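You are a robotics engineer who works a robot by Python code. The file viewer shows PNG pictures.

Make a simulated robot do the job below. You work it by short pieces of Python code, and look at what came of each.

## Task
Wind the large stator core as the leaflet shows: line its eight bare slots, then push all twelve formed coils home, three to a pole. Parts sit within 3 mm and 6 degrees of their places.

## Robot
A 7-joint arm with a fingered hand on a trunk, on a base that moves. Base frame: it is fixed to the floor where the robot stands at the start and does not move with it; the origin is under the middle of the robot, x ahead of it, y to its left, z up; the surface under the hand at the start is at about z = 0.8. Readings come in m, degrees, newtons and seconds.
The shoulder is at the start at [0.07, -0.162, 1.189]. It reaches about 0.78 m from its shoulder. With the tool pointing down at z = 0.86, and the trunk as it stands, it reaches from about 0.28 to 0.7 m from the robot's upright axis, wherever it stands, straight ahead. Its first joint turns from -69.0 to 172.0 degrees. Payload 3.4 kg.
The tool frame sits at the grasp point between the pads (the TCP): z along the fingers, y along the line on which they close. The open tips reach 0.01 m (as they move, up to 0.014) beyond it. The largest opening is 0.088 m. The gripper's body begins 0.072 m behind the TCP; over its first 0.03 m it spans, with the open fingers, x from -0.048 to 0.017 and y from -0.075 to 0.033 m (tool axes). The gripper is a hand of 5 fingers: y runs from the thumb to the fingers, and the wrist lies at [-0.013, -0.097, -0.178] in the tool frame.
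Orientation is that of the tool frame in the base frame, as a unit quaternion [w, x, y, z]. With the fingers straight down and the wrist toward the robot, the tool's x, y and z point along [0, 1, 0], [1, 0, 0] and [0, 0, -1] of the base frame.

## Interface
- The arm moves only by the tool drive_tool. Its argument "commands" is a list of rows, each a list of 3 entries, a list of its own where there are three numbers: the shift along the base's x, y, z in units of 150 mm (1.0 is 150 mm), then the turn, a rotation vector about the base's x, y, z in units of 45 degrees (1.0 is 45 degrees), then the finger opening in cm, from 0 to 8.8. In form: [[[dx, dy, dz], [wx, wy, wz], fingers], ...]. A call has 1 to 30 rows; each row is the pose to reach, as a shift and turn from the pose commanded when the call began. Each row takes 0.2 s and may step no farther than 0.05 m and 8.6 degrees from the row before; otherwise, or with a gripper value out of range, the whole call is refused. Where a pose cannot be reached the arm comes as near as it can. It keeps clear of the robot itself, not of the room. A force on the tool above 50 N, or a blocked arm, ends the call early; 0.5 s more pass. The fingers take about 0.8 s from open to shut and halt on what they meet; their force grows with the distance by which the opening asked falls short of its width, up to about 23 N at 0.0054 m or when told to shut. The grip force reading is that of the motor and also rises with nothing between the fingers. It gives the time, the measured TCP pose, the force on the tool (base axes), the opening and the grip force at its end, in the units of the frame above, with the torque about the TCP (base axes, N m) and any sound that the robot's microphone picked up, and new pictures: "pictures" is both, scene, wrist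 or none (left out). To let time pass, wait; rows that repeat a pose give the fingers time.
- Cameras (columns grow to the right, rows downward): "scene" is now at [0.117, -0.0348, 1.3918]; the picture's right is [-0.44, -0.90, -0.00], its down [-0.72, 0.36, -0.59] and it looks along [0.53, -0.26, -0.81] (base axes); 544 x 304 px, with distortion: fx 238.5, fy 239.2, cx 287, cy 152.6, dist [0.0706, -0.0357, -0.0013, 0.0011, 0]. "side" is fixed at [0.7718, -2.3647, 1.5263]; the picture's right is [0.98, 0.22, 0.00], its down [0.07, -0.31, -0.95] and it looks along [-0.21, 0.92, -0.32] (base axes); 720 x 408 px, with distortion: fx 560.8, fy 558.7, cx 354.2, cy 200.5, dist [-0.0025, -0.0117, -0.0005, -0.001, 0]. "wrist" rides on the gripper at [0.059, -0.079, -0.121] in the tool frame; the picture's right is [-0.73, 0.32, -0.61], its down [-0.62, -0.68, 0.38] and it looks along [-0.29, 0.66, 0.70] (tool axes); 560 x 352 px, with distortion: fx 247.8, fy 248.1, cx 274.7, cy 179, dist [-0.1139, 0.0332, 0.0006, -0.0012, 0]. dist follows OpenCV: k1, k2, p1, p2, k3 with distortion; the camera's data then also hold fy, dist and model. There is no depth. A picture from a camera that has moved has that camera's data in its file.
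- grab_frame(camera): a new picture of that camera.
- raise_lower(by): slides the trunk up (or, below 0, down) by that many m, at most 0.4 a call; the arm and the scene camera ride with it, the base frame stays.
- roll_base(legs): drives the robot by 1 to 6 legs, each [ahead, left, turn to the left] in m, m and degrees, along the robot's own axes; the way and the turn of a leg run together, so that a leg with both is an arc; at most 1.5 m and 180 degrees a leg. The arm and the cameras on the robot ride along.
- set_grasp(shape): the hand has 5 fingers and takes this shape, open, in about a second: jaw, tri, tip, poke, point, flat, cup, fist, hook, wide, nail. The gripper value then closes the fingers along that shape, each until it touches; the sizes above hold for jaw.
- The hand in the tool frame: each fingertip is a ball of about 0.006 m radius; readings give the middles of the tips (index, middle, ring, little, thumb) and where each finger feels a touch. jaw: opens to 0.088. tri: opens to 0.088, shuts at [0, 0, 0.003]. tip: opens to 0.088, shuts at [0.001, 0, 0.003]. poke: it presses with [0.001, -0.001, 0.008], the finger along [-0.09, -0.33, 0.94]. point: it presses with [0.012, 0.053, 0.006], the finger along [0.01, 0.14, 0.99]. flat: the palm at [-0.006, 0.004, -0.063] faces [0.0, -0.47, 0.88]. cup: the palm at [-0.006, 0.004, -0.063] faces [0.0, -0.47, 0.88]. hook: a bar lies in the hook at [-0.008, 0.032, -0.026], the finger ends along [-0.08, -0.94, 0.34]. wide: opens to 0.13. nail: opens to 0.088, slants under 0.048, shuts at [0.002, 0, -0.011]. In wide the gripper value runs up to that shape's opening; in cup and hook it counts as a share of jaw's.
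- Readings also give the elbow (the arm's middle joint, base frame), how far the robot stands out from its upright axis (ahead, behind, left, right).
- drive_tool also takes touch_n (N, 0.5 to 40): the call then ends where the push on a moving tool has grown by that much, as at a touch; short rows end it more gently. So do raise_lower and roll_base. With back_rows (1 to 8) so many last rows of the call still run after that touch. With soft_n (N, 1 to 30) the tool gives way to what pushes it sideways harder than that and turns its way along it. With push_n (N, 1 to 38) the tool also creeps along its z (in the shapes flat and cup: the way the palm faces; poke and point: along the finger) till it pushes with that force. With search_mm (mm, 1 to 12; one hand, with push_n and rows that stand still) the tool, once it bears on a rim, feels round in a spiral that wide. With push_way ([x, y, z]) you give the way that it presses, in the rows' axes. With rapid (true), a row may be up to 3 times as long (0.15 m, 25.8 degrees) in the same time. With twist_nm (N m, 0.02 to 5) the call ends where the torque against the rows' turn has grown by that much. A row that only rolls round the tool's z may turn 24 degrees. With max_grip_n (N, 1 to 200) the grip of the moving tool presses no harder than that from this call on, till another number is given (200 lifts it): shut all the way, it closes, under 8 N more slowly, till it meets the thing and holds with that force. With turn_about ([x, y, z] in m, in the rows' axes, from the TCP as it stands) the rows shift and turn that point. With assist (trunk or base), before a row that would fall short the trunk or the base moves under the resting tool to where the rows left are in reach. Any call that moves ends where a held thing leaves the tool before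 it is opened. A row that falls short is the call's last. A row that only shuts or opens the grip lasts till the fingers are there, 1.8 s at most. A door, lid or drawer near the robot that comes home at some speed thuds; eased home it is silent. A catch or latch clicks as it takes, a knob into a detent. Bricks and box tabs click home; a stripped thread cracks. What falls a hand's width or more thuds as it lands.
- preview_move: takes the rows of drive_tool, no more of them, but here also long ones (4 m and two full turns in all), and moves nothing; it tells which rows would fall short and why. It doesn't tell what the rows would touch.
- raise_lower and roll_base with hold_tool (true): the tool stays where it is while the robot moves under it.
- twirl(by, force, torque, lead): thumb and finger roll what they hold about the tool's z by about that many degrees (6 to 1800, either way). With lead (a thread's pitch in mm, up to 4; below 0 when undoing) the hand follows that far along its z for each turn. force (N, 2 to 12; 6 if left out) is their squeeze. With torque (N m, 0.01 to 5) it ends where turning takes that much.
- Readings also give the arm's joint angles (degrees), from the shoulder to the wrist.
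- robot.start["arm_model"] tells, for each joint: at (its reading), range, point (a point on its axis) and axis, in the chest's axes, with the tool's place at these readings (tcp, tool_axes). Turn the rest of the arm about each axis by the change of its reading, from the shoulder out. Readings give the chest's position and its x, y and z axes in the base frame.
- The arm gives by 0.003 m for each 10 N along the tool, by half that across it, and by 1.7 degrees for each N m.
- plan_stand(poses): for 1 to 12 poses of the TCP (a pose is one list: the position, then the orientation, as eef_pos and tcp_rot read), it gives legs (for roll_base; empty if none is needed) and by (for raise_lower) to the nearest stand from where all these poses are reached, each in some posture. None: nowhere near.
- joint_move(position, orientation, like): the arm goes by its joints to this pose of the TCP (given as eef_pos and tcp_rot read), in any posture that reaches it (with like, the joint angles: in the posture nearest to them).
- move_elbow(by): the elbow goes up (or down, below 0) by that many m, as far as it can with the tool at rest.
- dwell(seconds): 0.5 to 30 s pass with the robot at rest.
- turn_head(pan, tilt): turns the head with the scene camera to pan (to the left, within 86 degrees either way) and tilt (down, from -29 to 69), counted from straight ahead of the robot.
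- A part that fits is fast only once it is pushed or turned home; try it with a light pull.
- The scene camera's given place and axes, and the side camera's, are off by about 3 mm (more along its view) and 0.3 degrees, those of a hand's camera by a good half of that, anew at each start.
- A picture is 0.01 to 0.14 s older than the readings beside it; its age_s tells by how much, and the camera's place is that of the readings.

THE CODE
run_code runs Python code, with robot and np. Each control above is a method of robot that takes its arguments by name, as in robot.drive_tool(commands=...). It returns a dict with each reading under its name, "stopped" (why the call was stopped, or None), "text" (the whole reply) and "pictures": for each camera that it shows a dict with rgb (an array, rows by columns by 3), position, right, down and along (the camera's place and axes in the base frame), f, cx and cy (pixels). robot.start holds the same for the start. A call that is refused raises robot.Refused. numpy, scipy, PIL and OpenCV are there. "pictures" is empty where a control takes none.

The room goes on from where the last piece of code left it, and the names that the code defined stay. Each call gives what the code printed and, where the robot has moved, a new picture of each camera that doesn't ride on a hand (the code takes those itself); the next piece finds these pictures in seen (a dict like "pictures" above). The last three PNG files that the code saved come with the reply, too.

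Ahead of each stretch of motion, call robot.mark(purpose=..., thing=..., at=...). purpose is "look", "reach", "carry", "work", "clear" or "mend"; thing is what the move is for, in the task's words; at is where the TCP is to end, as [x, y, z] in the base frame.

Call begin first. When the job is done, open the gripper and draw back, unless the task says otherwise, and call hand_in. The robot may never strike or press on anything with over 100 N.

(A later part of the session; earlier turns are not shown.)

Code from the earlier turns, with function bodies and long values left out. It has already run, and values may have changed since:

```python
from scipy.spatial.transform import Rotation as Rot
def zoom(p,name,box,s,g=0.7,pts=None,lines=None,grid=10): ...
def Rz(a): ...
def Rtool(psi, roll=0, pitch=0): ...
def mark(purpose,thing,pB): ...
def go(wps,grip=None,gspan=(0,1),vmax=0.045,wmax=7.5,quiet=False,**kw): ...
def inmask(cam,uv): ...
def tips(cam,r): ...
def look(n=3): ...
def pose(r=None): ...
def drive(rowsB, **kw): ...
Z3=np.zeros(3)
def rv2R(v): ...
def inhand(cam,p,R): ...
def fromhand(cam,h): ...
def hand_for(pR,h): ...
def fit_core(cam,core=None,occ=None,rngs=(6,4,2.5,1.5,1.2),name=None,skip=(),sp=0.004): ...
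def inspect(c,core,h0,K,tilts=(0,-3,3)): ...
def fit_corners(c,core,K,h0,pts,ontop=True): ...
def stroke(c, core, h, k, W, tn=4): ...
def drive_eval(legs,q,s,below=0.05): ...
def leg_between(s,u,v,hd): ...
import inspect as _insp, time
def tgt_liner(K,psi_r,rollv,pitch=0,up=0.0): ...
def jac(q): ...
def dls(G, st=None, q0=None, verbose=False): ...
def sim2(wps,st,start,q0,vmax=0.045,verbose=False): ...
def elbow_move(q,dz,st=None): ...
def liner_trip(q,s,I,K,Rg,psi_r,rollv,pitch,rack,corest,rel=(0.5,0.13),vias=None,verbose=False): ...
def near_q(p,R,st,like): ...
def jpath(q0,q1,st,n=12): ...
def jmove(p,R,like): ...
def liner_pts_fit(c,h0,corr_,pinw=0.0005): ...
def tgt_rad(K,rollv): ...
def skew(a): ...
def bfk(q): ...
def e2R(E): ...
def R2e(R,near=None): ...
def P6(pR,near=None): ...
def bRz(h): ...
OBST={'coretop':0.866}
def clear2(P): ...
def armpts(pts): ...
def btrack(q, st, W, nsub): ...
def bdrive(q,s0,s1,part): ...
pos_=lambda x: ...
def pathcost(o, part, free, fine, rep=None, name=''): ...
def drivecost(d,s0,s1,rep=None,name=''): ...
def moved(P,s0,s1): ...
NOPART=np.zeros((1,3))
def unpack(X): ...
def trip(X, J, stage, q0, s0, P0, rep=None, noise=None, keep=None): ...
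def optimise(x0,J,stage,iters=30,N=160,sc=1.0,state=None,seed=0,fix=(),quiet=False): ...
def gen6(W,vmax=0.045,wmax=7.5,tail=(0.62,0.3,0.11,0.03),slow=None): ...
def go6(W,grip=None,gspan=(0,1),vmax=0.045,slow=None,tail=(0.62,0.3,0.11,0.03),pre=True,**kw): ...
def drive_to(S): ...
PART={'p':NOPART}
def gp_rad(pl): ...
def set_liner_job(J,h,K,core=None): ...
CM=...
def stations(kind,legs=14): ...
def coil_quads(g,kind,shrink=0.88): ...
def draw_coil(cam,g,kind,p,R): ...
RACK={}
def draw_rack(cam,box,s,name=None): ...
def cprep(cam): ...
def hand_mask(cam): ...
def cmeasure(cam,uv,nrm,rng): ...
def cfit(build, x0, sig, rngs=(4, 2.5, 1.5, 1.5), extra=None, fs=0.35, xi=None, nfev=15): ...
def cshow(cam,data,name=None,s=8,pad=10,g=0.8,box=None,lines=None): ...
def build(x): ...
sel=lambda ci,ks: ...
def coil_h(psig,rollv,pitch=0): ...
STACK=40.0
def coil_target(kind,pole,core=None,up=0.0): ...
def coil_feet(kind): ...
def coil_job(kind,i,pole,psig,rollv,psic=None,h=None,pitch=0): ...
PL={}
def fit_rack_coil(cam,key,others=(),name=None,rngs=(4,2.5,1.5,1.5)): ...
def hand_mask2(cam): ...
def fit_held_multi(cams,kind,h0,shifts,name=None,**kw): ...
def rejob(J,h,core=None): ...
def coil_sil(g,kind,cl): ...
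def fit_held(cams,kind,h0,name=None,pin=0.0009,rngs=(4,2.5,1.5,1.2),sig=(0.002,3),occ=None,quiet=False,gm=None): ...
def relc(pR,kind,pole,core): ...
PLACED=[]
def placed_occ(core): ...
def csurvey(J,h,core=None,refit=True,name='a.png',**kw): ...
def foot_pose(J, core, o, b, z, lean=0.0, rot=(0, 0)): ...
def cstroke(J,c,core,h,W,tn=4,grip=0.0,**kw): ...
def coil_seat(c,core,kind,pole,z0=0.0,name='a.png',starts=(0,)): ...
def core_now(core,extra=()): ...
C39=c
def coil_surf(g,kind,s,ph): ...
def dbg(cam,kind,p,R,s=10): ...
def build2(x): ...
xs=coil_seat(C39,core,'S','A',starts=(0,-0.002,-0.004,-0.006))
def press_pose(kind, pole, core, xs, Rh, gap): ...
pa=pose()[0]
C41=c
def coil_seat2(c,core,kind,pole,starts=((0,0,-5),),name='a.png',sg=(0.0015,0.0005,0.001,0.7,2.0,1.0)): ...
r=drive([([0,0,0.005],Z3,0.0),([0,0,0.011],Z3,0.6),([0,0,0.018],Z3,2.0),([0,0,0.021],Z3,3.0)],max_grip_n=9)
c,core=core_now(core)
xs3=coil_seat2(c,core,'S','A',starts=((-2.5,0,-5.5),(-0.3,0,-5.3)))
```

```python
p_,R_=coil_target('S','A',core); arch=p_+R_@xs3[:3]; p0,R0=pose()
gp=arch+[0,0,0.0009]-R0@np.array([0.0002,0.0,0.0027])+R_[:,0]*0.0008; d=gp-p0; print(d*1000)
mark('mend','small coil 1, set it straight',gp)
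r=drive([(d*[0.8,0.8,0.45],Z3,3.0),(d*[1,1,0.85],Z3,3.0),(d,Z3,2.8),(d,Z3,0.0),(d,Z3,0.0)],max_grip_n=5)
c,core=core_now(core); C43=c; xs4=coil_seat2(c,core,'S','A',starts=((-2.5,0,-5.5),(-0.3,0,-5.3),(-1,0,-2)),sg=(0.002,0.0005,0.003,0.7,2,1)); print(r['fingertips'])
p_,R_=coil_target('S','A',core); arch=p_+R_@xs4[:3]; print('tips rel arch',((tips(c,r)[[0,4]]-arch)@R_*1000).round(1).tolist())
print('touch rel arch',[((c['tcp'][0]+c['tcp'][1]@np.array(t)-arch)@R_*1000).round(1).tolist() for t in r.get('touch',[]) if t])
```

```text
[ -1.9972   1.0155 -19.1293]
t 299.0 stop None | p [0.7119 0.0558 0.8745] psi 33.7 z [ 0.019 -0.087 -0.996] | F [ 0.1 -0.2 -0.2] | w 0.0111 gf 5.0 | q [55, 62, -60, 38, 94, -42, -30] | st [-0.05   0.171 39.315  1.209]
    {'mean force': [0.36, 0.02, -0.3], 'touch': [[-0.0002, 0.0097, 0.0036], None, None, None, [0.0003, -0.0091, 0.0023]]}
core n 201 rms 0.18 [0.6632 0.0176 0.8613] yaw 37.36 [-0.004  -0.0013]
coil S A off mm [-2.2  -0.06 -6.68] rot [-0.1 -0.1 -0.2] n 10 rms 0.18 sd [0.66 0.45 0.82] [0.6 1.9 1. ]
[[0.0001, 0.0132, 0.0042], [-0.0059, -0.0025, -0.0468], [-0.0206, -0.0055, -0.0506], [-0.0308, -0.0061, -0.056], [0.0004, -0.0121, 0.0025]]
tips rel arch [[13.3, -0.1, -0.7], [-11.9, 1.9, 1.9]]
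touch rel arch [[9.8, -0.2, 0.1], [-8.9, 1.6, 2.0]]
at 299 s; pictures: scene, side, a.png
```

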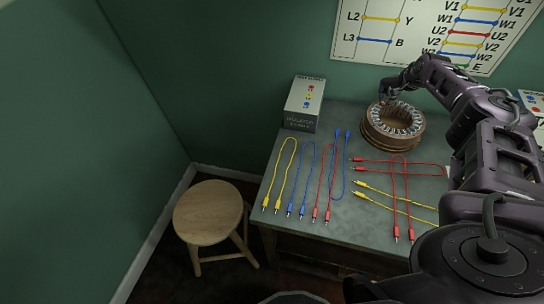

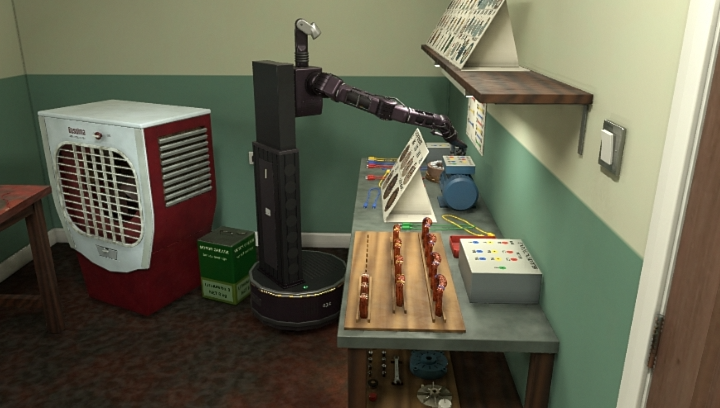

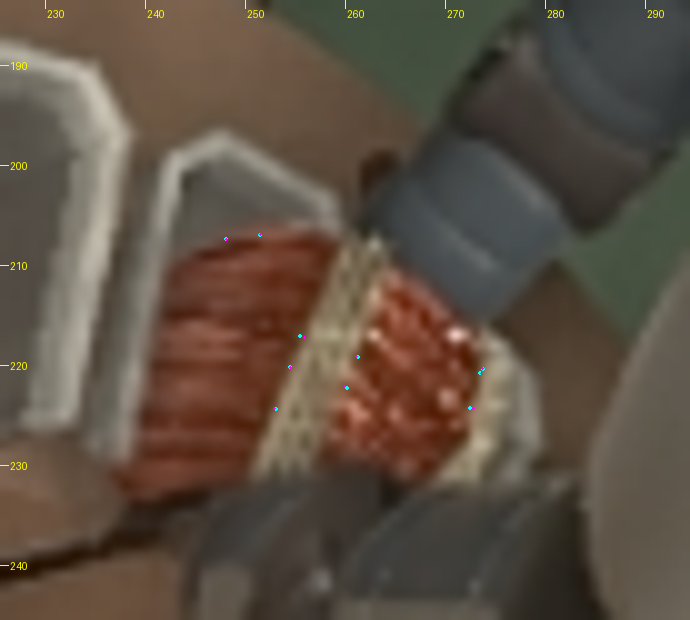

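```python
o_=R_[:,0]
r=drive([(o_*0.0012+[0,0,0.001],Z3,0.0),(o_*0.0026+[0,0,0.0022],Z3,0.0),(o_*0.0026+[0,0,0.0022],Z3,0.0)],touch_n=8)
c,core=core_now(core); C44=c; xs4=coil_seat2(c,core,'S','A',starts=((-2.5,0,-5.5),(-0.3,0,-5.3),(0,0,-3)),sg=(0.002,0.0005,0.003,0.7,2,1)); print(r['fingertips'])
p_,R_=coil_target('S','A',core); arch=p_+R_@xs4[:3]; print('tips rel arch',((tips(c,r)[[0,4]]-arch)@R_*1000).round(1).tolist())
```

```text
t 299.8 stop None | p [0.7148 0.0575 0.8772] psi 33.7 z [ 0.02  -0.089 -0.996] | F [-0.4 -0.9 -1. ] | w 0.0111 gf 5.0 | q [56, 61, -60, 37, 94, -43, -30] | st [-0.05   0.171 39.323  1.209]
    {'touch': [[-0.0006, 0.0093, 0.0046], None, None, None, [0.0001, -0.0091, 0.0032]]}
core n 200 rms 0.17 [0.6638 0.0169 0.8615] yaw 37.43 [-0.0046  0.0007]
coil S A off mm [ 1.28  0.06 -4.99] rot [ 0.  -0.1 -0.2] n 11 rms 0.18 sd [0.64 0.44 0.82] [0.6 1.9 0.9]
[[0.0001, 0.0132, 0.0042], [-0.0071, -0.0035, -0.0478], [-0.0215, -0.0039, -0.054], [-0.0308, -0.0045, -0.0582], [0.0004, -0.0121, 0.0025]]
tips rel arch [[13.1, 0.1, 0.2], [-12.0, 2.1, 2.8]]
at 300 s; pictures: scene, side, a.png
```

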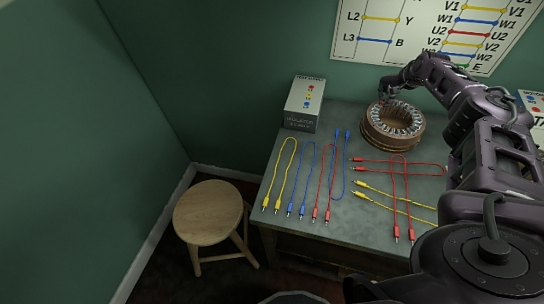

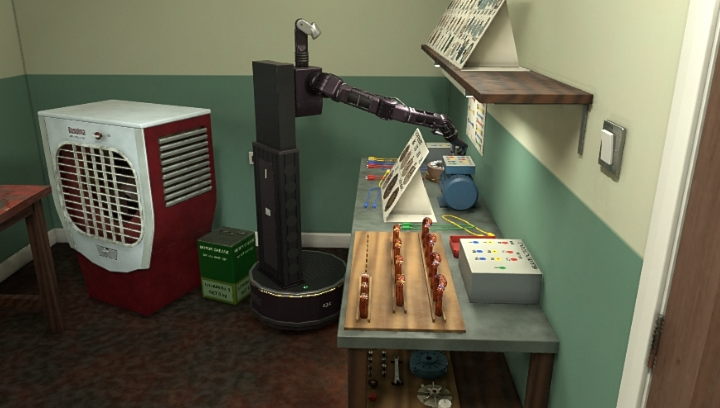

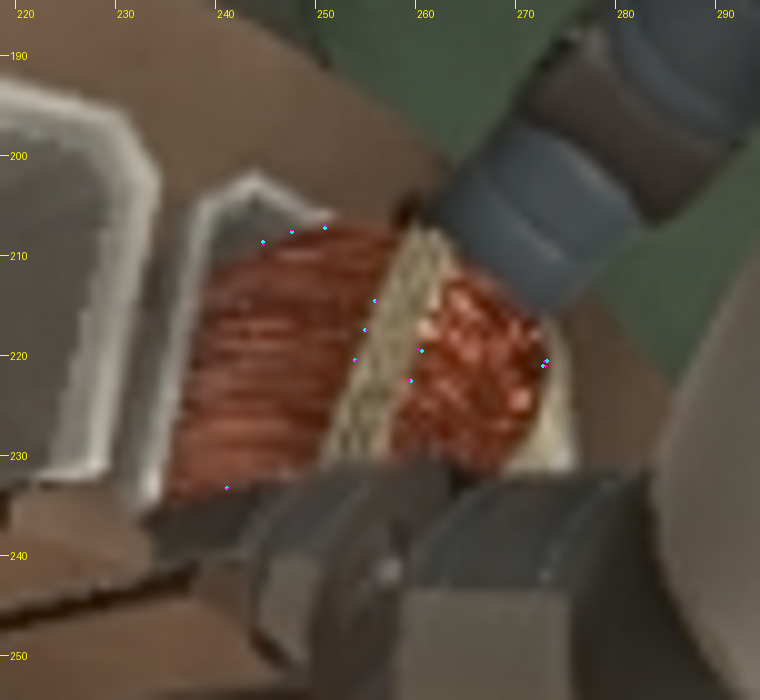

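```python
d=-o_*0.001+[0,0,-0.0022]
r=drive([(d,Z3,0.0),(d,Z3,0.0),(d,Z3,3.0)])
c,core=core_now(core); C45=c; xs4=coil_seat2(c,core,'S','A',starts=((-2.5,0,-5.5),(-0.3,0,-5.3),(1,0,-5.5)))
```

```text
t 301.6 stop None | p [0.7146 0.0584 0.8757] psi 33.7 z [ 0.019 -0.087 -0.996] | F [-0.9 -0.1 -1.1] | w 0.0308 gf 0.0 | q [55, 62, -60, 38, 94, -42, -30] | st [-0.05   0.171 39.323  1.209]
    {'mean force': [0.31, -0.08, -0.16]}
core n 195 rms 0.17 [0.665 0.018 0.862] yaw 37.44 [-0.0039 -0.001 ]
coil S A off mm [-1.44 -0.11 -5.73] rot [ 0.1 -0.7 -1.1] n 32 rms 0.26 sd [0.41 0.36 0.59] [0.6 1.6 0.8]
at 302 s; pictures: scene, side, a.png
```

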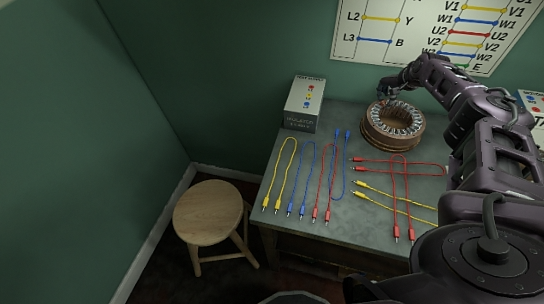

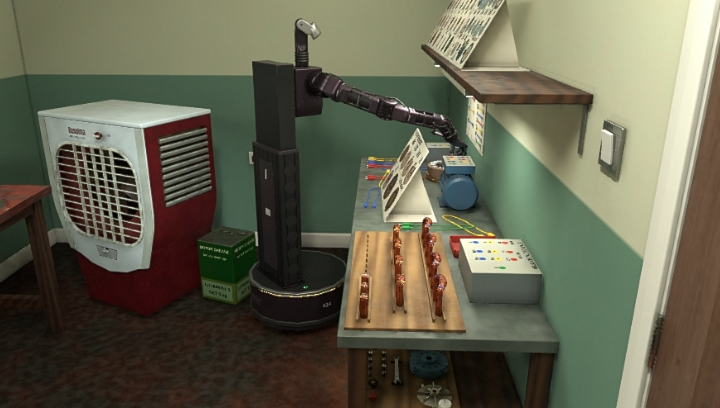

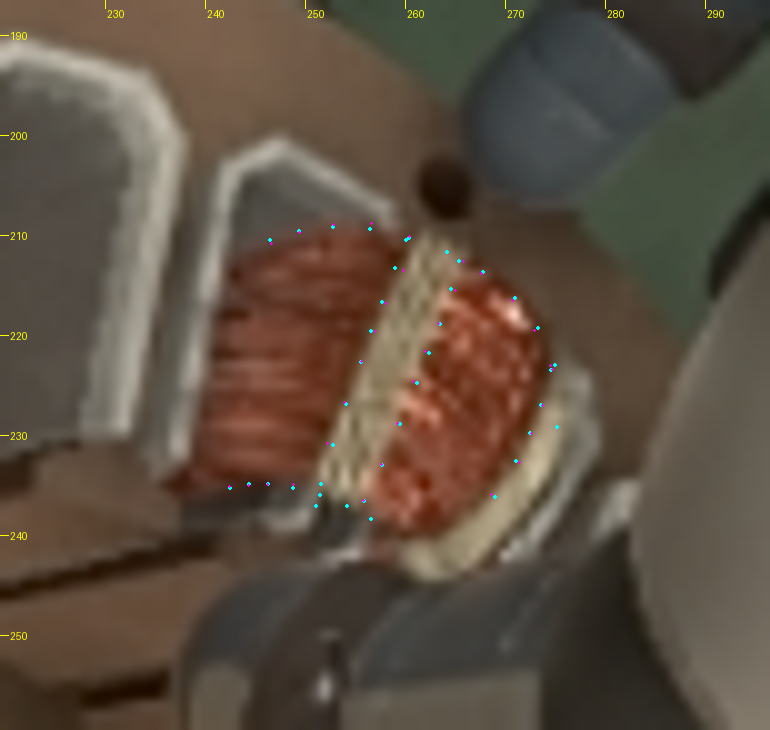

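```python
STACK=45.5; OBST['coretop']=0.876; SEAT={('S','A'):xs4+[0,0,0.0055,0,0,0]}
exec(_insp.getsource(coil_job).replace('up=0.055','up=0.060')); exec(_insp.getsource(rejob).replace('0.055','0.060').replace('0.005','0.0'))
exec(_insp.getsource(optimise).replace('[0.008,0.012,0.6,0]','[0.010,0.012,0.6,0]'))
PINCH=np.array([0.0002,0.0005,0.003])
def coil_seat2(c,core,kind,pole,starts=((0,0,0),(-2,0,0)),name='a.png',sg=(0.0015,0.0005,0.0015,0.7,1.5,1.0)):
    c['mask']=hand_mask(c); p,R=coil_target(kind,pole,core); top=np.array([[[0.2,0.2,0],[0.2,-0.2,0],[-0.2,-0.2,0],[-0.2,0.2,0]]])+core[0]+[0,0,0.0036]; best=None
    occ=np.concatenate([top]+[q for q,(k,p_) in zip(placed_occ(core),PLACED) if (k,p_)!=(kind,pole)])
    def build(x): return [(c,CM,kind,p+R@x[:3],R@rv2R(x[3:]),occ)]
    for s_ in starts:
        x,info=cfit(build,np.zeros(6),sg,(3,2,1.5,1.2),xi=np.r_[np.array(s_)/1000,0,0,0]); sc=info['w']*(1-1.5*info['rms'])
        if best is None or sc>best[0]: best=(sc,x,info)
    sc,x,info=best; print('coil',kind,pole,'off mm',(x[:3]*1000).round(2),'rot',x[3:].round(1),'n',info['n'],'rms %.2f'%info['rms'],'sd',(info['sd'][:3]*1000).round(2),info['sd'][3:].round(1))
    if name: cshow(c,info['data'],name,s=10,pad=22)
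    return x
J=coil_job('S',1,'B',0,-8); x=PL['SB'][0].copy(); x[13]-=0.058; x[:6]=[0.58,0.02,0.96,22,-6,6]
x,kp,cst=optimise(x,J,0,iters=22,N=140,sc=0.6)
```

```text
cost 73.2
out       rows 9 m 13 fine 0 rate 16 ac 0.070 hc 0.051/0.011 err 0.0007 q [46, 128, -74, 126, 85, -47, 38]
drive     to [-0.214 -0.776 40.099  1.209] clr 0.045 umax -0.050 tin 0.114
reach     rows 5 m 19 fine 26 rate 13 ac 0.158 hc 0.070/0.105 err 0.0009 q [78, 118, -121, 98, 38, -22, 61]
lift      rows 6 m 12 fine 0 rate 13 ac 0.162 hc 0.121/0.109 err 0.0014 q [53, 134, -67, 132, 91, -66, 71]
drive     to [-0.034  0.183 60.971  1.209] clr 0.044 umax -0.034 tin 0.128
approach  rows 9 m 14 fine 19 rate 15 ac 0.052 hc 0.037/0.030 err 0.0009 q [36, 87, -81, 44, 79, -54, 84]
{'V1': [0.595, 0.015, 0.947, 30.111, 0.255, 8.622], 'C1': [0.452, -0.236, 1.003, 8.979, -4.388, 20.69], 'S1': [-0.214, -0.776, 40.099], 'C2': [0.428, -0.218, 1.053, -25.084, -0.968, 22.469], 'S2': [-0.034, 0.183, 60.971], 'V2': [0.619, 0.02, 1.016, -34.824, -7.416, 9.045]}
at 302 s; pictures: none, as the robot has not moved
```

```python
src=_insp.getsource(trip).replace("    return c\n","""    if 'h0' in J:
        ax=J.get('h',J['h0'])[1][:,2]
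        for k_,st_ in (('C2',3),('V2',5)):
            if stage<=st_: c+=J.get('wt',0.05)*pos_(np.degrees(np.arccos(np.clip((e2R(x[k_][:,3:])@ax)[:,2],-1,1)))-7)**2
    return c
""")
open('trip_src.py','w').write(src); exec(src)
x,kp,cst=optimise(x,J,0,iters=16,N=140,sc=0.5)
def out_and_drive(J,x,kp,last,name,grip=3.0):
    PART['p']=NOPART; mark('clear',last,kp['out'][-1,:3]); go6(kp['out'],grip,(0.2,0.8))
    x,kp,cst=optimise(x,J,1,iters=6,N=140,sc=0.2,quiet=True)
    mark('reach',name,J['G'][:3]); drive_to(unpack(x)['S1'])
    return optimise(x,J,2,iters=5,N=140,sc=0.3)
```

```text
cost 75.7
out       rows 9 m 13 fine 0 rate 14 ac 0.065 hc 0.052/0.011 err 0.0006 q [46, 128, -70, 127, 85, -51, 40]
drive     to [-0.225 -0.782 41.761  1.209] clr 0.050 umax -0.050 tin 0.114
reach     rows 5 m 19 fine 26 rate 13 ac 0.158 hc 0.073/0.105 err 0.0011 q [78, 118, -121, 96, 39, -21, 61]
lift      rows 6 m 9 fine 0 rate 13 ac 0.162 hc 0.121/0.109 err 0.0015 q [54, 137, -67, 135, 79, -67, 74]
drive     to [-0.032  0.188 60.488  1.209] clr 0.041 umax -0.032 tin 0.129
approach  rows 9 m 12 fine 19 rate 13 ac 0.052 hc 0.035/0.030 err 0.0009 q [39, 87, -85, 45, 79, -54, 84]
{'V1': [0.598, 0.005, 0.945, 29.453, 0.993, 10.787], 'C1': [0.455, -0.226, 1.015, 9.128, -5.367, 20.657], 'S1': [-0.225, -0.782, 41.761], 'C2': [0.443, -0.235, 1.064, -22.542, -6.05, 12.187], 'S2': [-0.032, 0.188, 60.488], 'V2': [0.642, 0.025, 1.015, -35.516, -6.47, 5.732]}
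at 302 s; pictures: none, as the robot has not moved
```

```python
x,kp,cst=out_and_drive(J,x,kp,'small coil 1','small coil 2')
GONE=[('S',0)]
def visible_others(cam,key):
    out=[]; m=hand_mask(cam); cam['mask']=m
    for k,p in RACK.items():
        if k==key or k in GONE: continue
        d=p-[0,0,0.03]-cam['position']
        if d@cam['along']/np.linalg.norm(d)<0.55: continue
        uv=draw_coil(cam,CM,k[0],p,np.eye(3)); f=inmask(cam,uv).mean()
        if f>0.45: out.append((np.linalg.norm(d),k))
    return [k for d,k in sorted(out)[:3]]
def hover_coil(J,kp):
    W=kp['reach'].copy(); W[-1,2]+=0.02; go6(W); key=(J['kind'],J['i'])
    c=look(5); pc=fit_rack_coil(c,key,visible_others(c,key),'a.png'); print('to go',((hand_for(pc,J['h0'])[0]-pose()[0])*1000).round(1)); return c,pc
def down_coil(J,pc,dz=0.0):
    key=(J['kind'],J['i']); Rg=e2R(J['G'][3:]); gp=pc[0]-Rg@J['h0'][0]+[0,0,dz]
    go([(gp+[0,0,0.011],Rg),(gp,Rg)],vmax=0.012)
    c=look(5); pc=fit_rack_coil(c,key,visible_others(c,key),'a.png'); d=pc[0]-c['tcp'][1]@J['h0'][0]+[0,0,dz]-pose()[0]; print('left',(d*1000).round(1))
    print('tips rel arch',((tips(c,c['r'])[[0,4]]-pc[0])*1000).round(1).tolist())
    return c,pc,d
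c,pc=hover_coil(J,kp); C46=c
```

```text
model {'n': 12, 'm': 16, 'step': 13, 'ac': np.float64(0.06), 'hc': np.float64(0.012), 'err': np.float64(0.0), 'q': [47, 128, -71, 127, 85, -53, 39]}
preview: every row is in reach
t 305.0 stop None | p [ 0.4063 -0.0561  1.0158] psi 7.3 z [-0.334 -0.142 -0.932] | F [-0.3 -0.5  0.1] | w 0.0301 gf 0.1 | q [47, 128, -70, 127, 85, -53, 39] | st [-0.052  0.171 39.315  1.211]
drive clr 0.054 umax -0.052 tin 0.112
t 310.1 stop None | p [ 0.2302 -0.9846  1.0166] psi 8.6 z [-0.331 -0.152 -0.931] | F [-0.7  0.2 -0.4] | w 0.0301 gf 0.0 | q [47, 128, -70, 127, 85, -53, 39] | st [-0.233 -0.766 40.726  1.211]
landed off [-0.009  0.014 -0.73 ]
cost 46.5
reach     rows 6 m 19 fine 26 rate 14 ac 0.158 hc 0.073/0.105 err 0.0019 q [77, 115, -121, 92, 44, -18, 57]
lift      rows 6 m 10 fine 0 rate 14 ac 0.162 hc 0.126/0.109 err 0.0016 q [56, 137, -68, 134, 78, -68, 75]
drive     to [-0.032  0.19  59.352  1.211] clr 0.041 umax -0.032 tin 0.129
approach  rows 8 m 12 fine 18 rate 14 ac 0.053 hc 0.036/0.030 err 0.0008 q [41, 86, -85, 44, 77, -55, 84]
{'V1': [0.598, 0.005, 0.945, 29.453, 0.993, 10.787], 'C1': [0.455, -0.226, 1.015, 9.128, -5.367, 20.657], 'S1': [-0.224, -0.78, 41.456], 'C2': [0.444, -0.249, 1.07, -26.225, -4.633, 10.722], 'S2': [-0.032, 0.19, 59.352], 'V2': [0.635, 0.022, 1.013, -37.049, -4.456, 7.033]}
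model {'n': 9, 'm': 19, 'step': 7, 'ac': np.float64(0.173), 'hc': np.float64(0.096), 'err': np.float64(0.0), 'q': [72, 117, -115, 94, 49, -19, 53]}
preview: every row is in reach
t 312.2 stop None | p [ 0.322  -1.1269  0.8889] psi 0.3 z [-0.002 -0.139 -0.99 ] | F [-0.4 -0.  -0.5] | w 0.03 gf 0.0 | q [69, 117, -114, 96, 46, -19, 56] | st [-0.232 -0.768 40.73   1.21 ]
coil ('S', 1) n 406 rms 0.25 d mm [0.13 1.29 0.07] [-0.09 -0.43] yaw 1.7 sd [0.11 0.04 0.09]
to go [ -1.3  -1.2 -20.2]
at 312 s; pictures: scene, side, a.png
```

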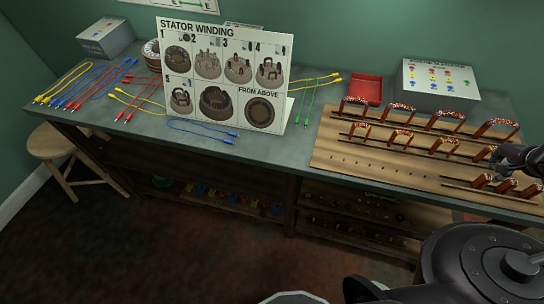

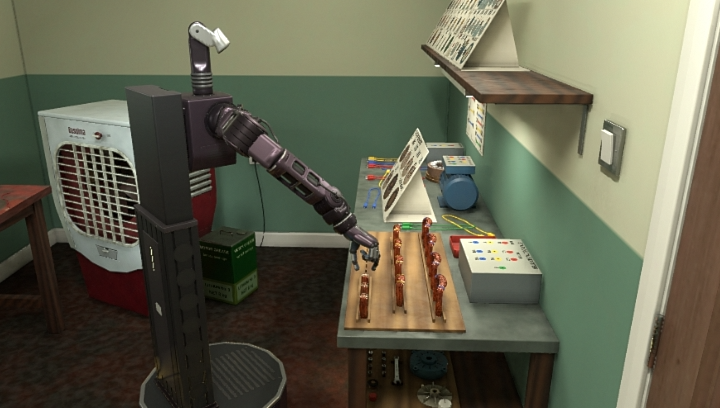

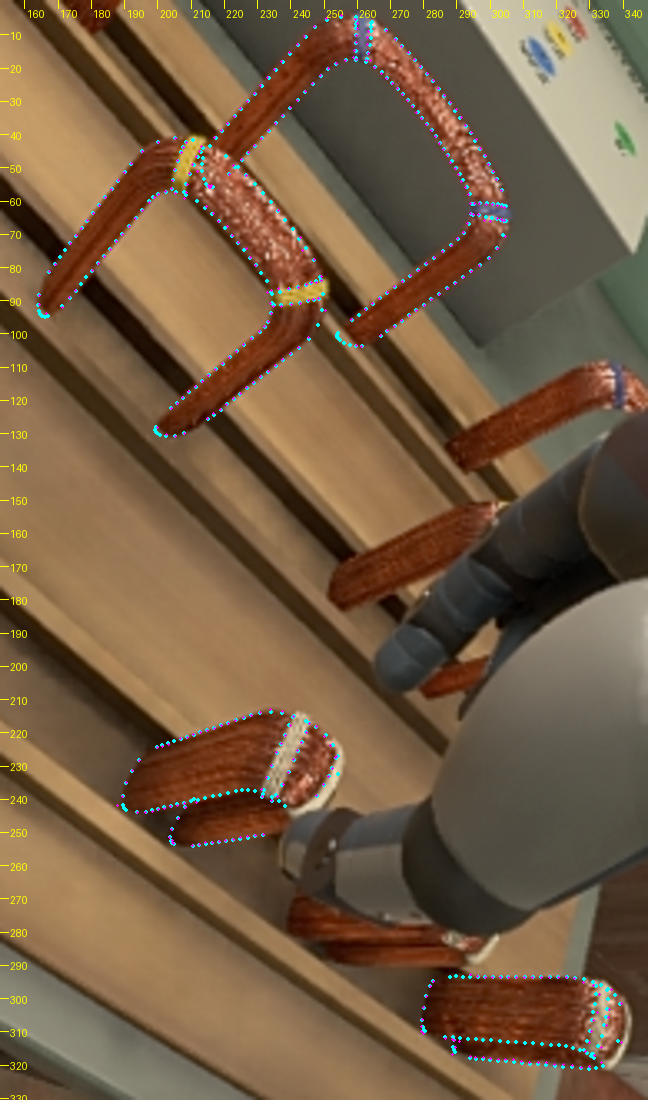

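```python
c,pc,d=down_coil(J,pc,0.0008); C47=c
```

```text
t 313.5 stop None | p [ 0.3186 -1.1294  0.8704] psi -0.3 z [-0.    -0.139 -0.99 ] | F [ 0.9  0.  -0.1] | w 0.03 gf 0.1 | q [74, 116, -120, 94, 42, -19, 60] | st [-0.232 -0.768 40.726  1.21 ]
coil ('S', 1) n 366 rms 0.26 d mm [-0.5   1.51  0.41] [-0.38 -0.18] yaw 1.3 sd [0.09 0.04 0.08]
left [ 1.1  1.8 -0.5]
tips rel arch [[19.1, -2.0, 2.2], [-23.4, -2.1, 0.7]]
at 314 s; pictures: scene, side, a.png
```

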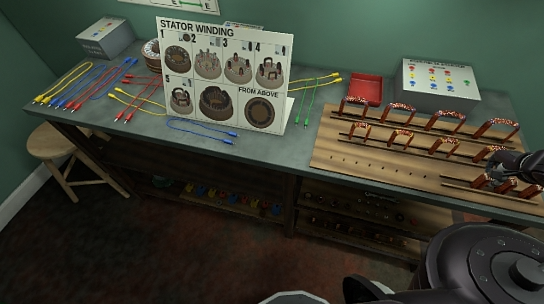

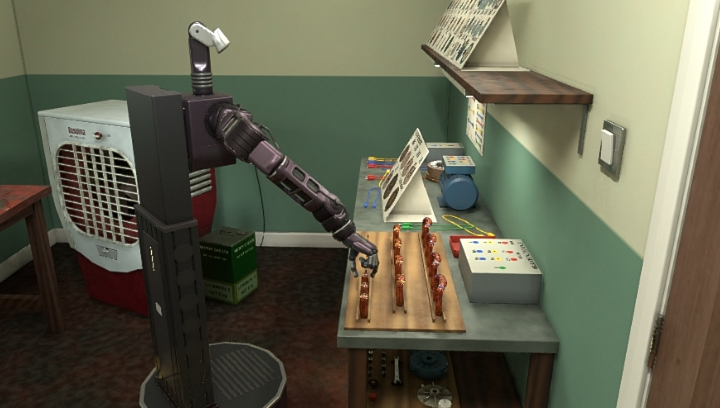

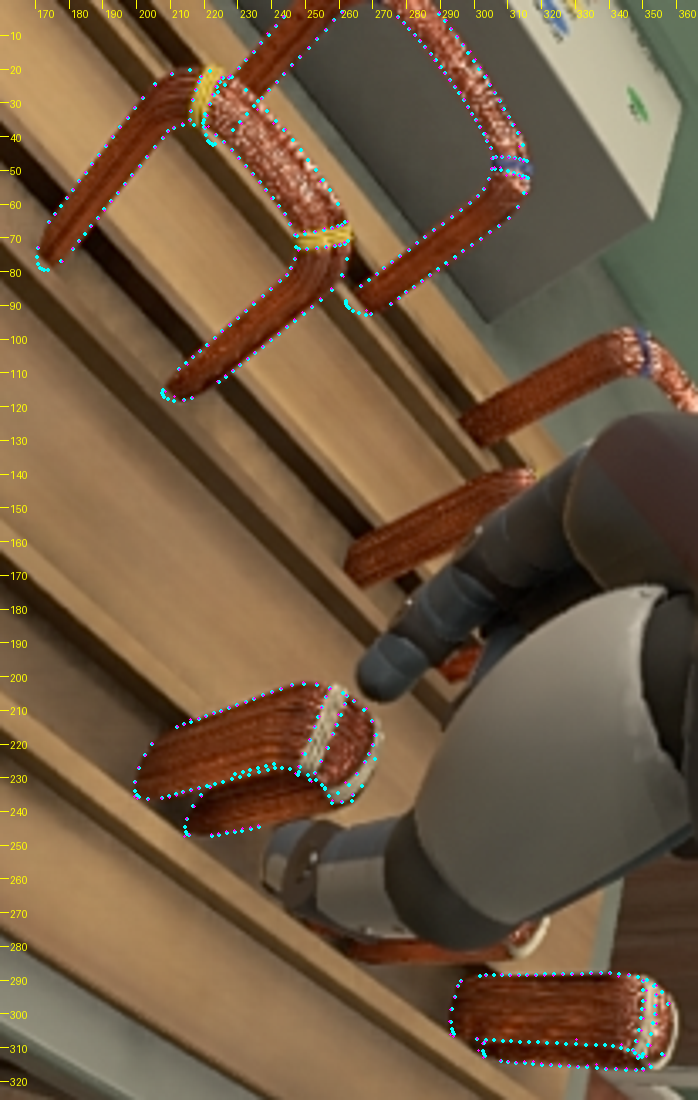

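```python
def close_coil(J,c,pc,d,fN=6):
    r=drive([(d,Z3,2.8),(d,Z3,2.6),(d,Z3,0.0),(d,Z3,0.0)],max_grip_n=fN); c2=look(5)
    h0=inhand(c2,pc[0],pc[1]); h=fit_held_multi([c2],J['kind'],h0,[(0,0,0),(0,0,4),(0,0,8,-4,0,0)],'a.png')
    print('in rack',((fromhand(c2,h)[0]-pc[0])*1000).round(1),Rot.from_matrix(fromhand(c2,h)[1]).as_rotvec(degrees=True).round(1),r['fingertips'][0],r['fingertips'][4]); return c2,h
C48,h=close_coil(J,c,pc,d+[0,0,-0.0003])
```

```text
t 315.6 stop None | p [ 0.3221 -1.1277  0.8681] psi -0.2 z [-0.001 -0.138 -0.99 ] | F [-1.  -0.  -0.2] | w 0.0078 gf 6.2 | q [75, 116, -120, 94, 41, -19, 60] | st [-0.232 -0.768 40.726  1.21 ]
    {'mean force': [-0.02, 0.01, 0.02], 'touch': [[-0.0002, 0.009, 0.0007], None, None, None, [0.0008, -0.0092, 0.002]]}
held n 62 rms 0.21 arch [-0.6  0.2  2.2] down [0.134 0.058 0.989] out [ 0.027  0.998 -0.062] | tips [-0.9  0.4 -1. ] touch [-0.2  1.   0.8] | moved [-0.1  0.1  0.2] [0.  0.  0.1] sd 0.92
in rack [ 2.  -0.7 -0.1] [-0.3 -3.3  1.8] [-0.0005, 0.0121, 0.0036] [0.0004, -0.0134, 0.0028]
at 316 s; pictures: scene, side, a.png
```

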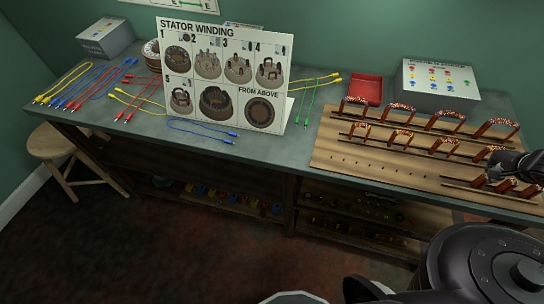

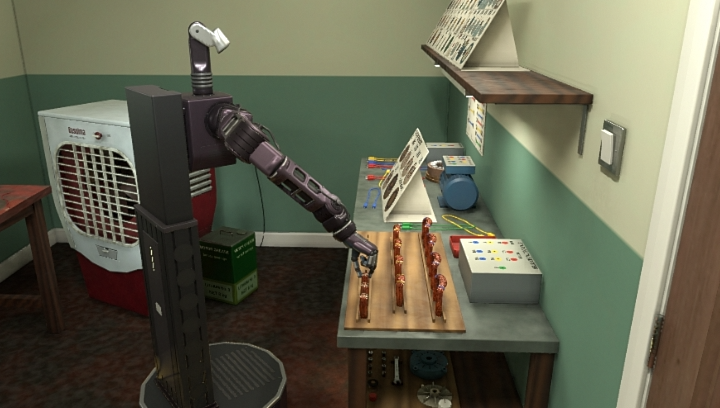

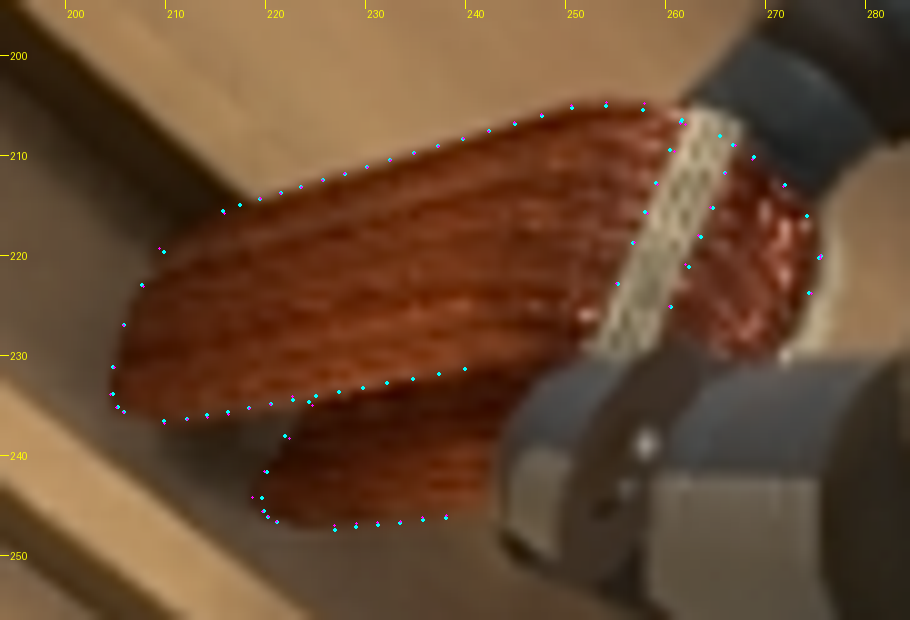

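```python
def lift_coil(J,x,h,name):
    J['h']=h; rejob(J,h); x,kp,cst=optimise(x,J,3,iters=6,N=140,sc=0.3)
    mark('carry',name,J['Tp'][:3]); r=go6(kp['lift'],vmax=0.04,slow=[(0,0.7,0.018)]); c=look(5); print(r['fingertips'][0],r['fingertips'][4])
    h=fit_held_multi([c],J['kind'],h,[(0,0,0),(0,0,3),(0,0,8,-4,0,0),(0,0,0,4,0,0),(0,0,0,0,-4,0)],'a.png'); J['h']=h; rejob(J,h)
    return x,c,h
x,C49,h=lift_coil(J,x,h,'small coil 2')
```

```text
cost 39.7
lift      rows 6 m 10 fine 0 rate 14 ac 0.161 hc 0.127/0.109 err 0.0017 q [54, 137, -65, 134, 82, -68, 78]
drive     to [-0.029  0.174 60.803  1.21 ] clr 0.042 umax -0.029 tin 0.134
approach  rows 9 m 12 fine 16 rate 15 ac 0.050 hc 0.033/0.027 err 0.0010 q [39, 86, -82, 42, 82, -56, 82]
{'V1': [0.598, 0.005, 0.945, 29.453, 0.993, 10.787], 'C1': [0.455, -0.226, 1.015, 9.128, -5.367, 20.657], 'S1': [-0.224, -0.78, 41.456], 'C2': [0.444, -0.237, 1.074, -28.58, -3.247, 12.007], 'S2': [-0.029, 0.174, 60.803], 'V2': [0.642, 0.026, 1.012, -40.089, -1.751, 8.308]}
model {'n': 11, 'm': 9, 'step': 10, 'ac': np.float64(0.161), 'hc': np.float64(0.084), 'err': np.float64(0.0), 'q': [50, 138, -64, 134, 82, -64, 79]}
preview: every row is in reach
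t 318.1 stop None | p [ 0.2105 -1.0061  1.0743] psi -29.1 z [-0.21   0.047 -0.977] | F [-0.7 -0.9  0.5] | w 0.0067 gf 6.1 | q [54, 137, -65, 135, 81, -68, 79] | st [-0.232 -0.768 40.726  1.209]
    {'touch': [[0.001, 0.0071, -0.0022], None, None, None, [0.0007, -0.0074, -0.0031]]}
[0.0005, 0.0071, 0.0027] [-0.0011, -0.0092, 0.0018]
held n 23 rms 0.18 arch [-0.4  0.  -1.5] down [0.058 0.093 0.994] out [-0.101  0.991 -0.087] | tips [-1.4 -0.2 -3.6] touch [-0.2  1.3  1.1] | moved [ 0.2 -0.1 -0.3] [-0.6 -0.4 -2.5] sd 1.16
at 318 s; pictures: scene, side, a.png
```

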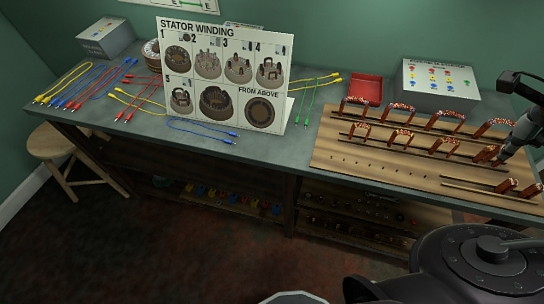

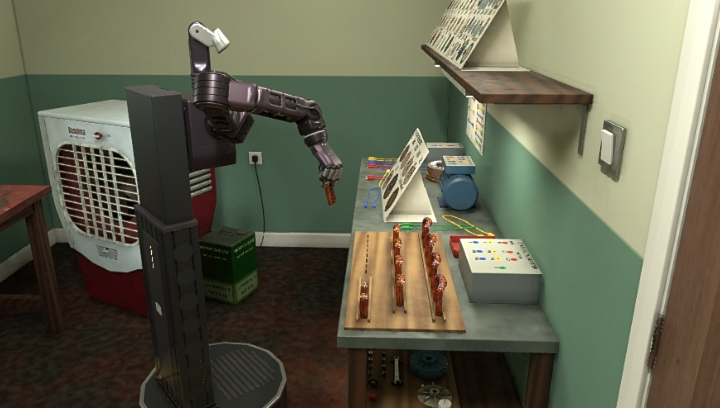

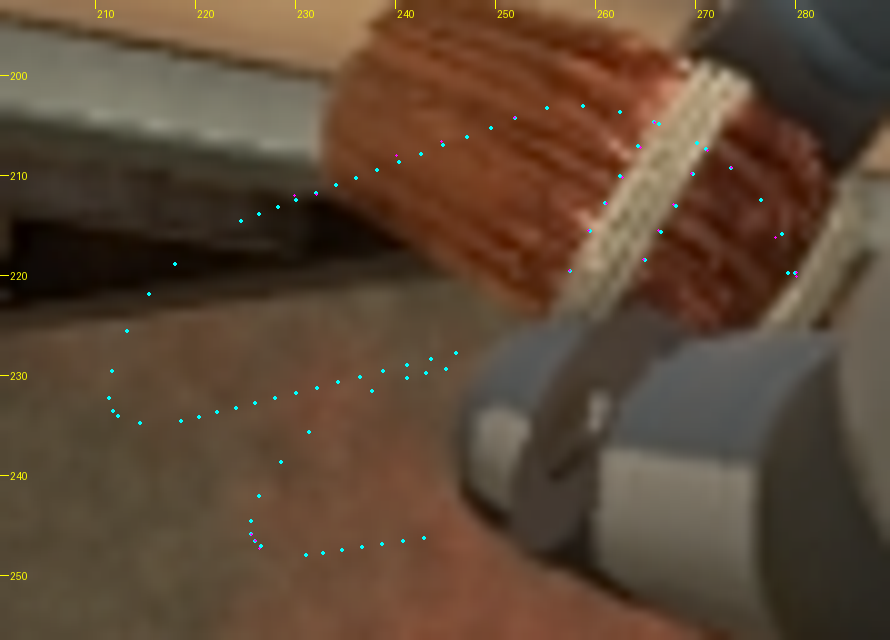

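```python
zoom(C49,'b.png',(190,150,330,280),8,g=0.7,grid=10)
hb=(np.array([-0.0003,0.0005,-0.003]),Rtool(0,-8).T)
h=fit_held_multi([C49],'S',hb,[(0,0,z,a,b,0) for z in (0,3) for a in (0,-5) for b in (-25,-32,-40)],'a.png')
print(Rot.from_matrix(Rz(29)@fromhand(C49,h)[1]).as_rotvec(degrees=True))
```

```text
held n 61 rms 0.23 arch [ 1.2  0.2 -6.7] down [0.003 0.508 0.862] out [ 0.05   0.86  -0.507] | tips [-5.7 -1.2 -7.1] touch [-2.4 -0.2 -3.3] | moved [ 0.1 -0.2 -0.3] [-0.1 -0.2  1. ] sd 1.09
[ -3.6169 -18.4895   4.0043]
at 318 s; pictures: b.png, a.png
```

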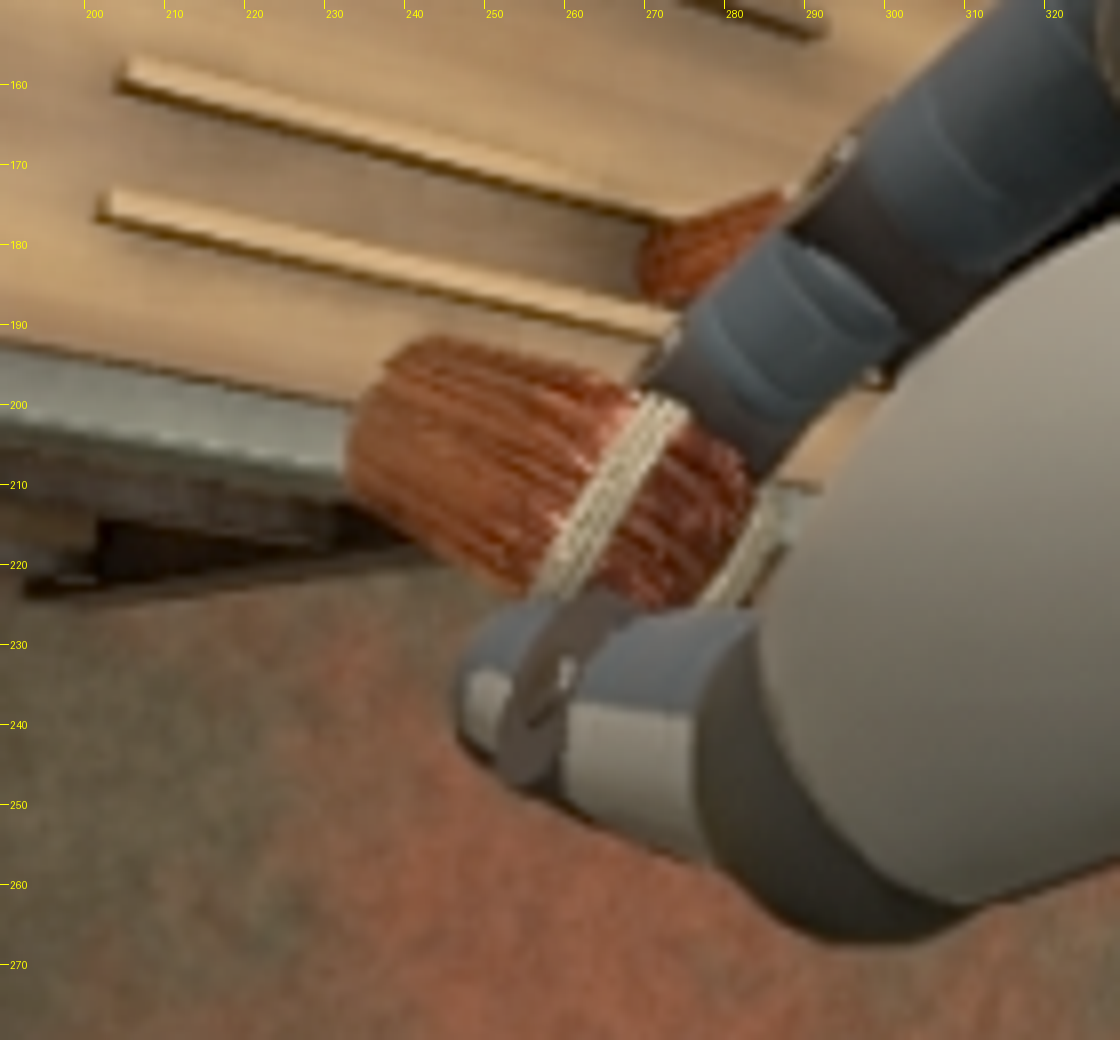

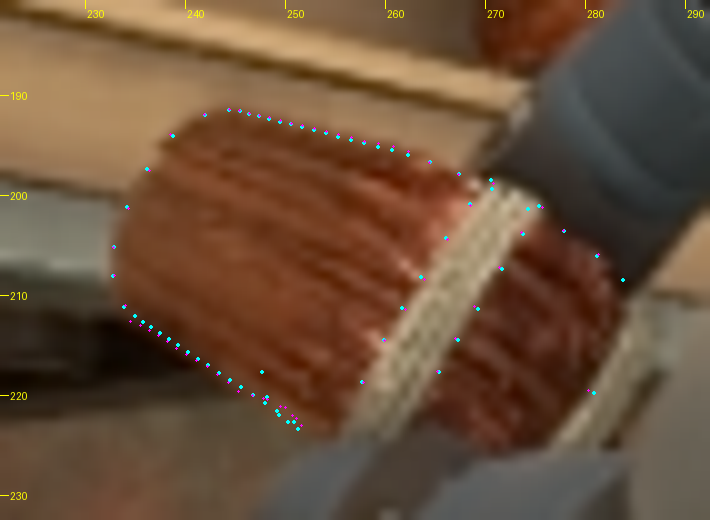

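```python
mark('mend','small coil 2, let it hang straight',pose()[0])
r=drive([(Z3,Z3,0.0)]*3,max_grip_n=2.5); C50=look(5); print(r['fingertips'][0],r['fingertips'][4])
h=fit_held_multi([C50],'S',h,[(0,0,z,0,b,0) for z in (0,2) for b in (-10,0,8,16,24)],'a.png')
print(Rot.from_matrix(Rz(29)@fromhand(C50,h)[1]).as_rotvec(degrees=True))
```

```text
t 319.2 stop None | p [ 0.2108 -1.0061  1.0741] psi -29.1 z [-0.21   0.047 -0.976] | F [-0.6  0.7  0. ] | w 0.0082 gf 3.1 | q [54, 137, -65, 135, 81, -68, 78] | st [-0.232 -0.768 40.726  1.209]
    {'mean force': [-0.12, -0.07, -0.79], 'touch': [[0.0008, 0.0088, -0.0028], None, None, None, [0.0011, -0.0058, -0.0034]]}
[0.0013, 0.0082, 0.0035] [0.0008, -0.0095, 0.0019]
held n 59 rms 0.20 arch [ 1.6  0.1 -7.6] down [-0.021  0.514  0.857] out [ 0.022  0.857 -0.514] | tips [-5.9 -0.3 -8.4] touch [-1.1 -0.6 -4.6] | moved [ 0.1 -0.2 -0.2] [-0.1 -0.  -0.2] sd 1.08
[ -4.6981 -18.9712   2.2167]
at 319 s; pictures: scene, side, a.png
```

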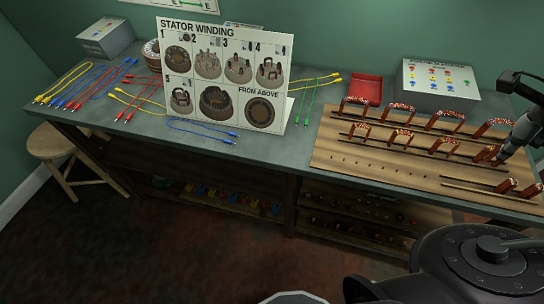

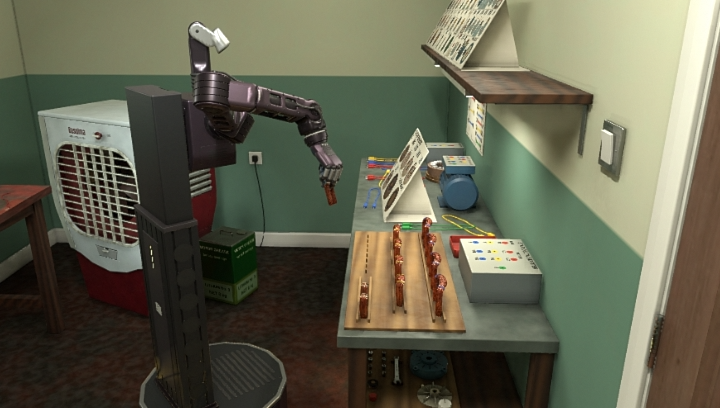

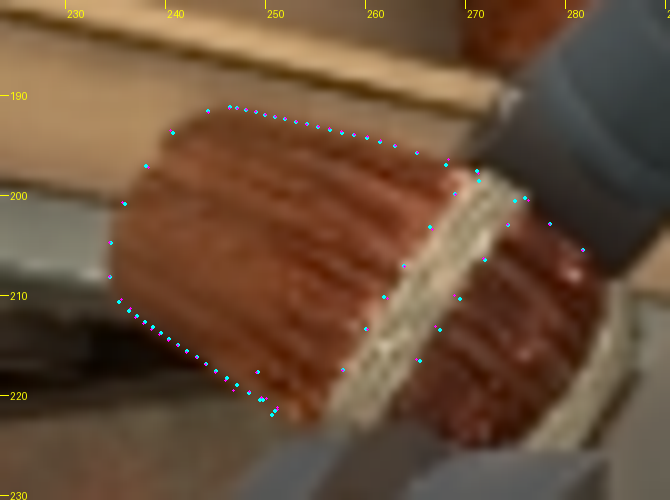

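```python
h_act=h; h_exp=(np.array([-0.0005,0.0005,-0.008]),Rtool(0,-3,-2).T)
rejob(J,h_act); part=J['part']; J['h']=h_exp; rejob(J,h_exp); J['part']=np.vstack([part,J['part']]); PART['p']=J['part']
x,kp,cst=optimise(x,J,4,iters=10,N=140,sc=0.4)
mark('carry','small coil 2',J['Tp'][:3])
r=drive_to(unpack(x)['S2'])
C51=look(5); print(r['fingertips'][0],r['fingertips'][4]); h=fit_held_multi([C51],'S',h,[(0,0,z,0,b,0) for z in (0,2) for b in (-10,0,10,20)],'a.png')
x,kp,cst=optimise(x,J,5,iters=8,N=140,sc=0.4)
```

```text
cost 26.7
drive     to [-0.035  0.181 57.548  1.209] clr 0.040 umax -0.035 tin 0.127
approach  rows 9 m 12 fine 21 rate 12 ac 0.068 hc 0.042/0.039 err 0.0014 q [40, 86, -83, 51, 69, -52, 95]
{'V1': [0.598, 0.005, 0.945, 29.453, 0.993, 10.787], 'C1': [0.455, -0.226, 1.015, 9.128, -5.367, 20.657], 'S1': [-0.224, -0.78, 41.456], 'C2': [0.444, -0.237, 1.074, -28.58, -3.247, 12.007], 'S2': [-0.035, 0.181, 57.548], 'V2': [0.634, 0.006, 0.999, -40.694, -2.288, 3.755]}
drive clr 0.040 umax -0.035 tin 0.127
t 324.6 stop None | p [0.4448 0.1001 1.0747] psi -11.0 z [-0.215 -0.021 -0.976] | F [ 0.6 -0.6 -0.9] | w 0.0067 gf 2.2 | q [54, 137, -65, 135, 81, -68, 79] | st [-0.05   0.19  58.893  1.211]
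    {'touch': [[0.0009, 0.0099, -0.0021], None, None, None, [0.0011, -0.0058, -0.0034]]}
landed off [-0.015  0.009  1.345]
[0.0009, 0.0087, 0.0034] [0.0008, -0.0095, 0.0019]
held n 50 rms 0.14 arch [ 1.1  0.6 -6.4] down [-0.02   0.502  0.864] out [ 0.022  0.865 -0.502] | tips [-5.4  0.  -7.3] touch [-0.6  0.  -3.9] | moved [-0.1  0.2  0.3] [0.1 0.  0. ] sd 1.17
cost 16.5
approach  rows 9 m 12 fine 14 rate 14 ac 0.071 hc 0.041/0.039 err 0.0018 q [38, 82, -83, 39, 76, -49, 86]
{'V1': [0.598, 0.005, 0.945, 29.453, 0.993, 10.787], 'C1': [0.455, -0.226, 1.015, 9.128, -5.367, 20.657], 'S1': [-0.224, -0.78, 41.456], 'C2': [0.444, -0.237, 1.074, -28.58, -3.247, 12.007], 'S2': [-0.035, 0.181, 57.548], 'V2': [0.629, 0.015, 0.996, -39.729, -5.77, 4.397]}
at 325 s; pictures: scene, side, a.png
```

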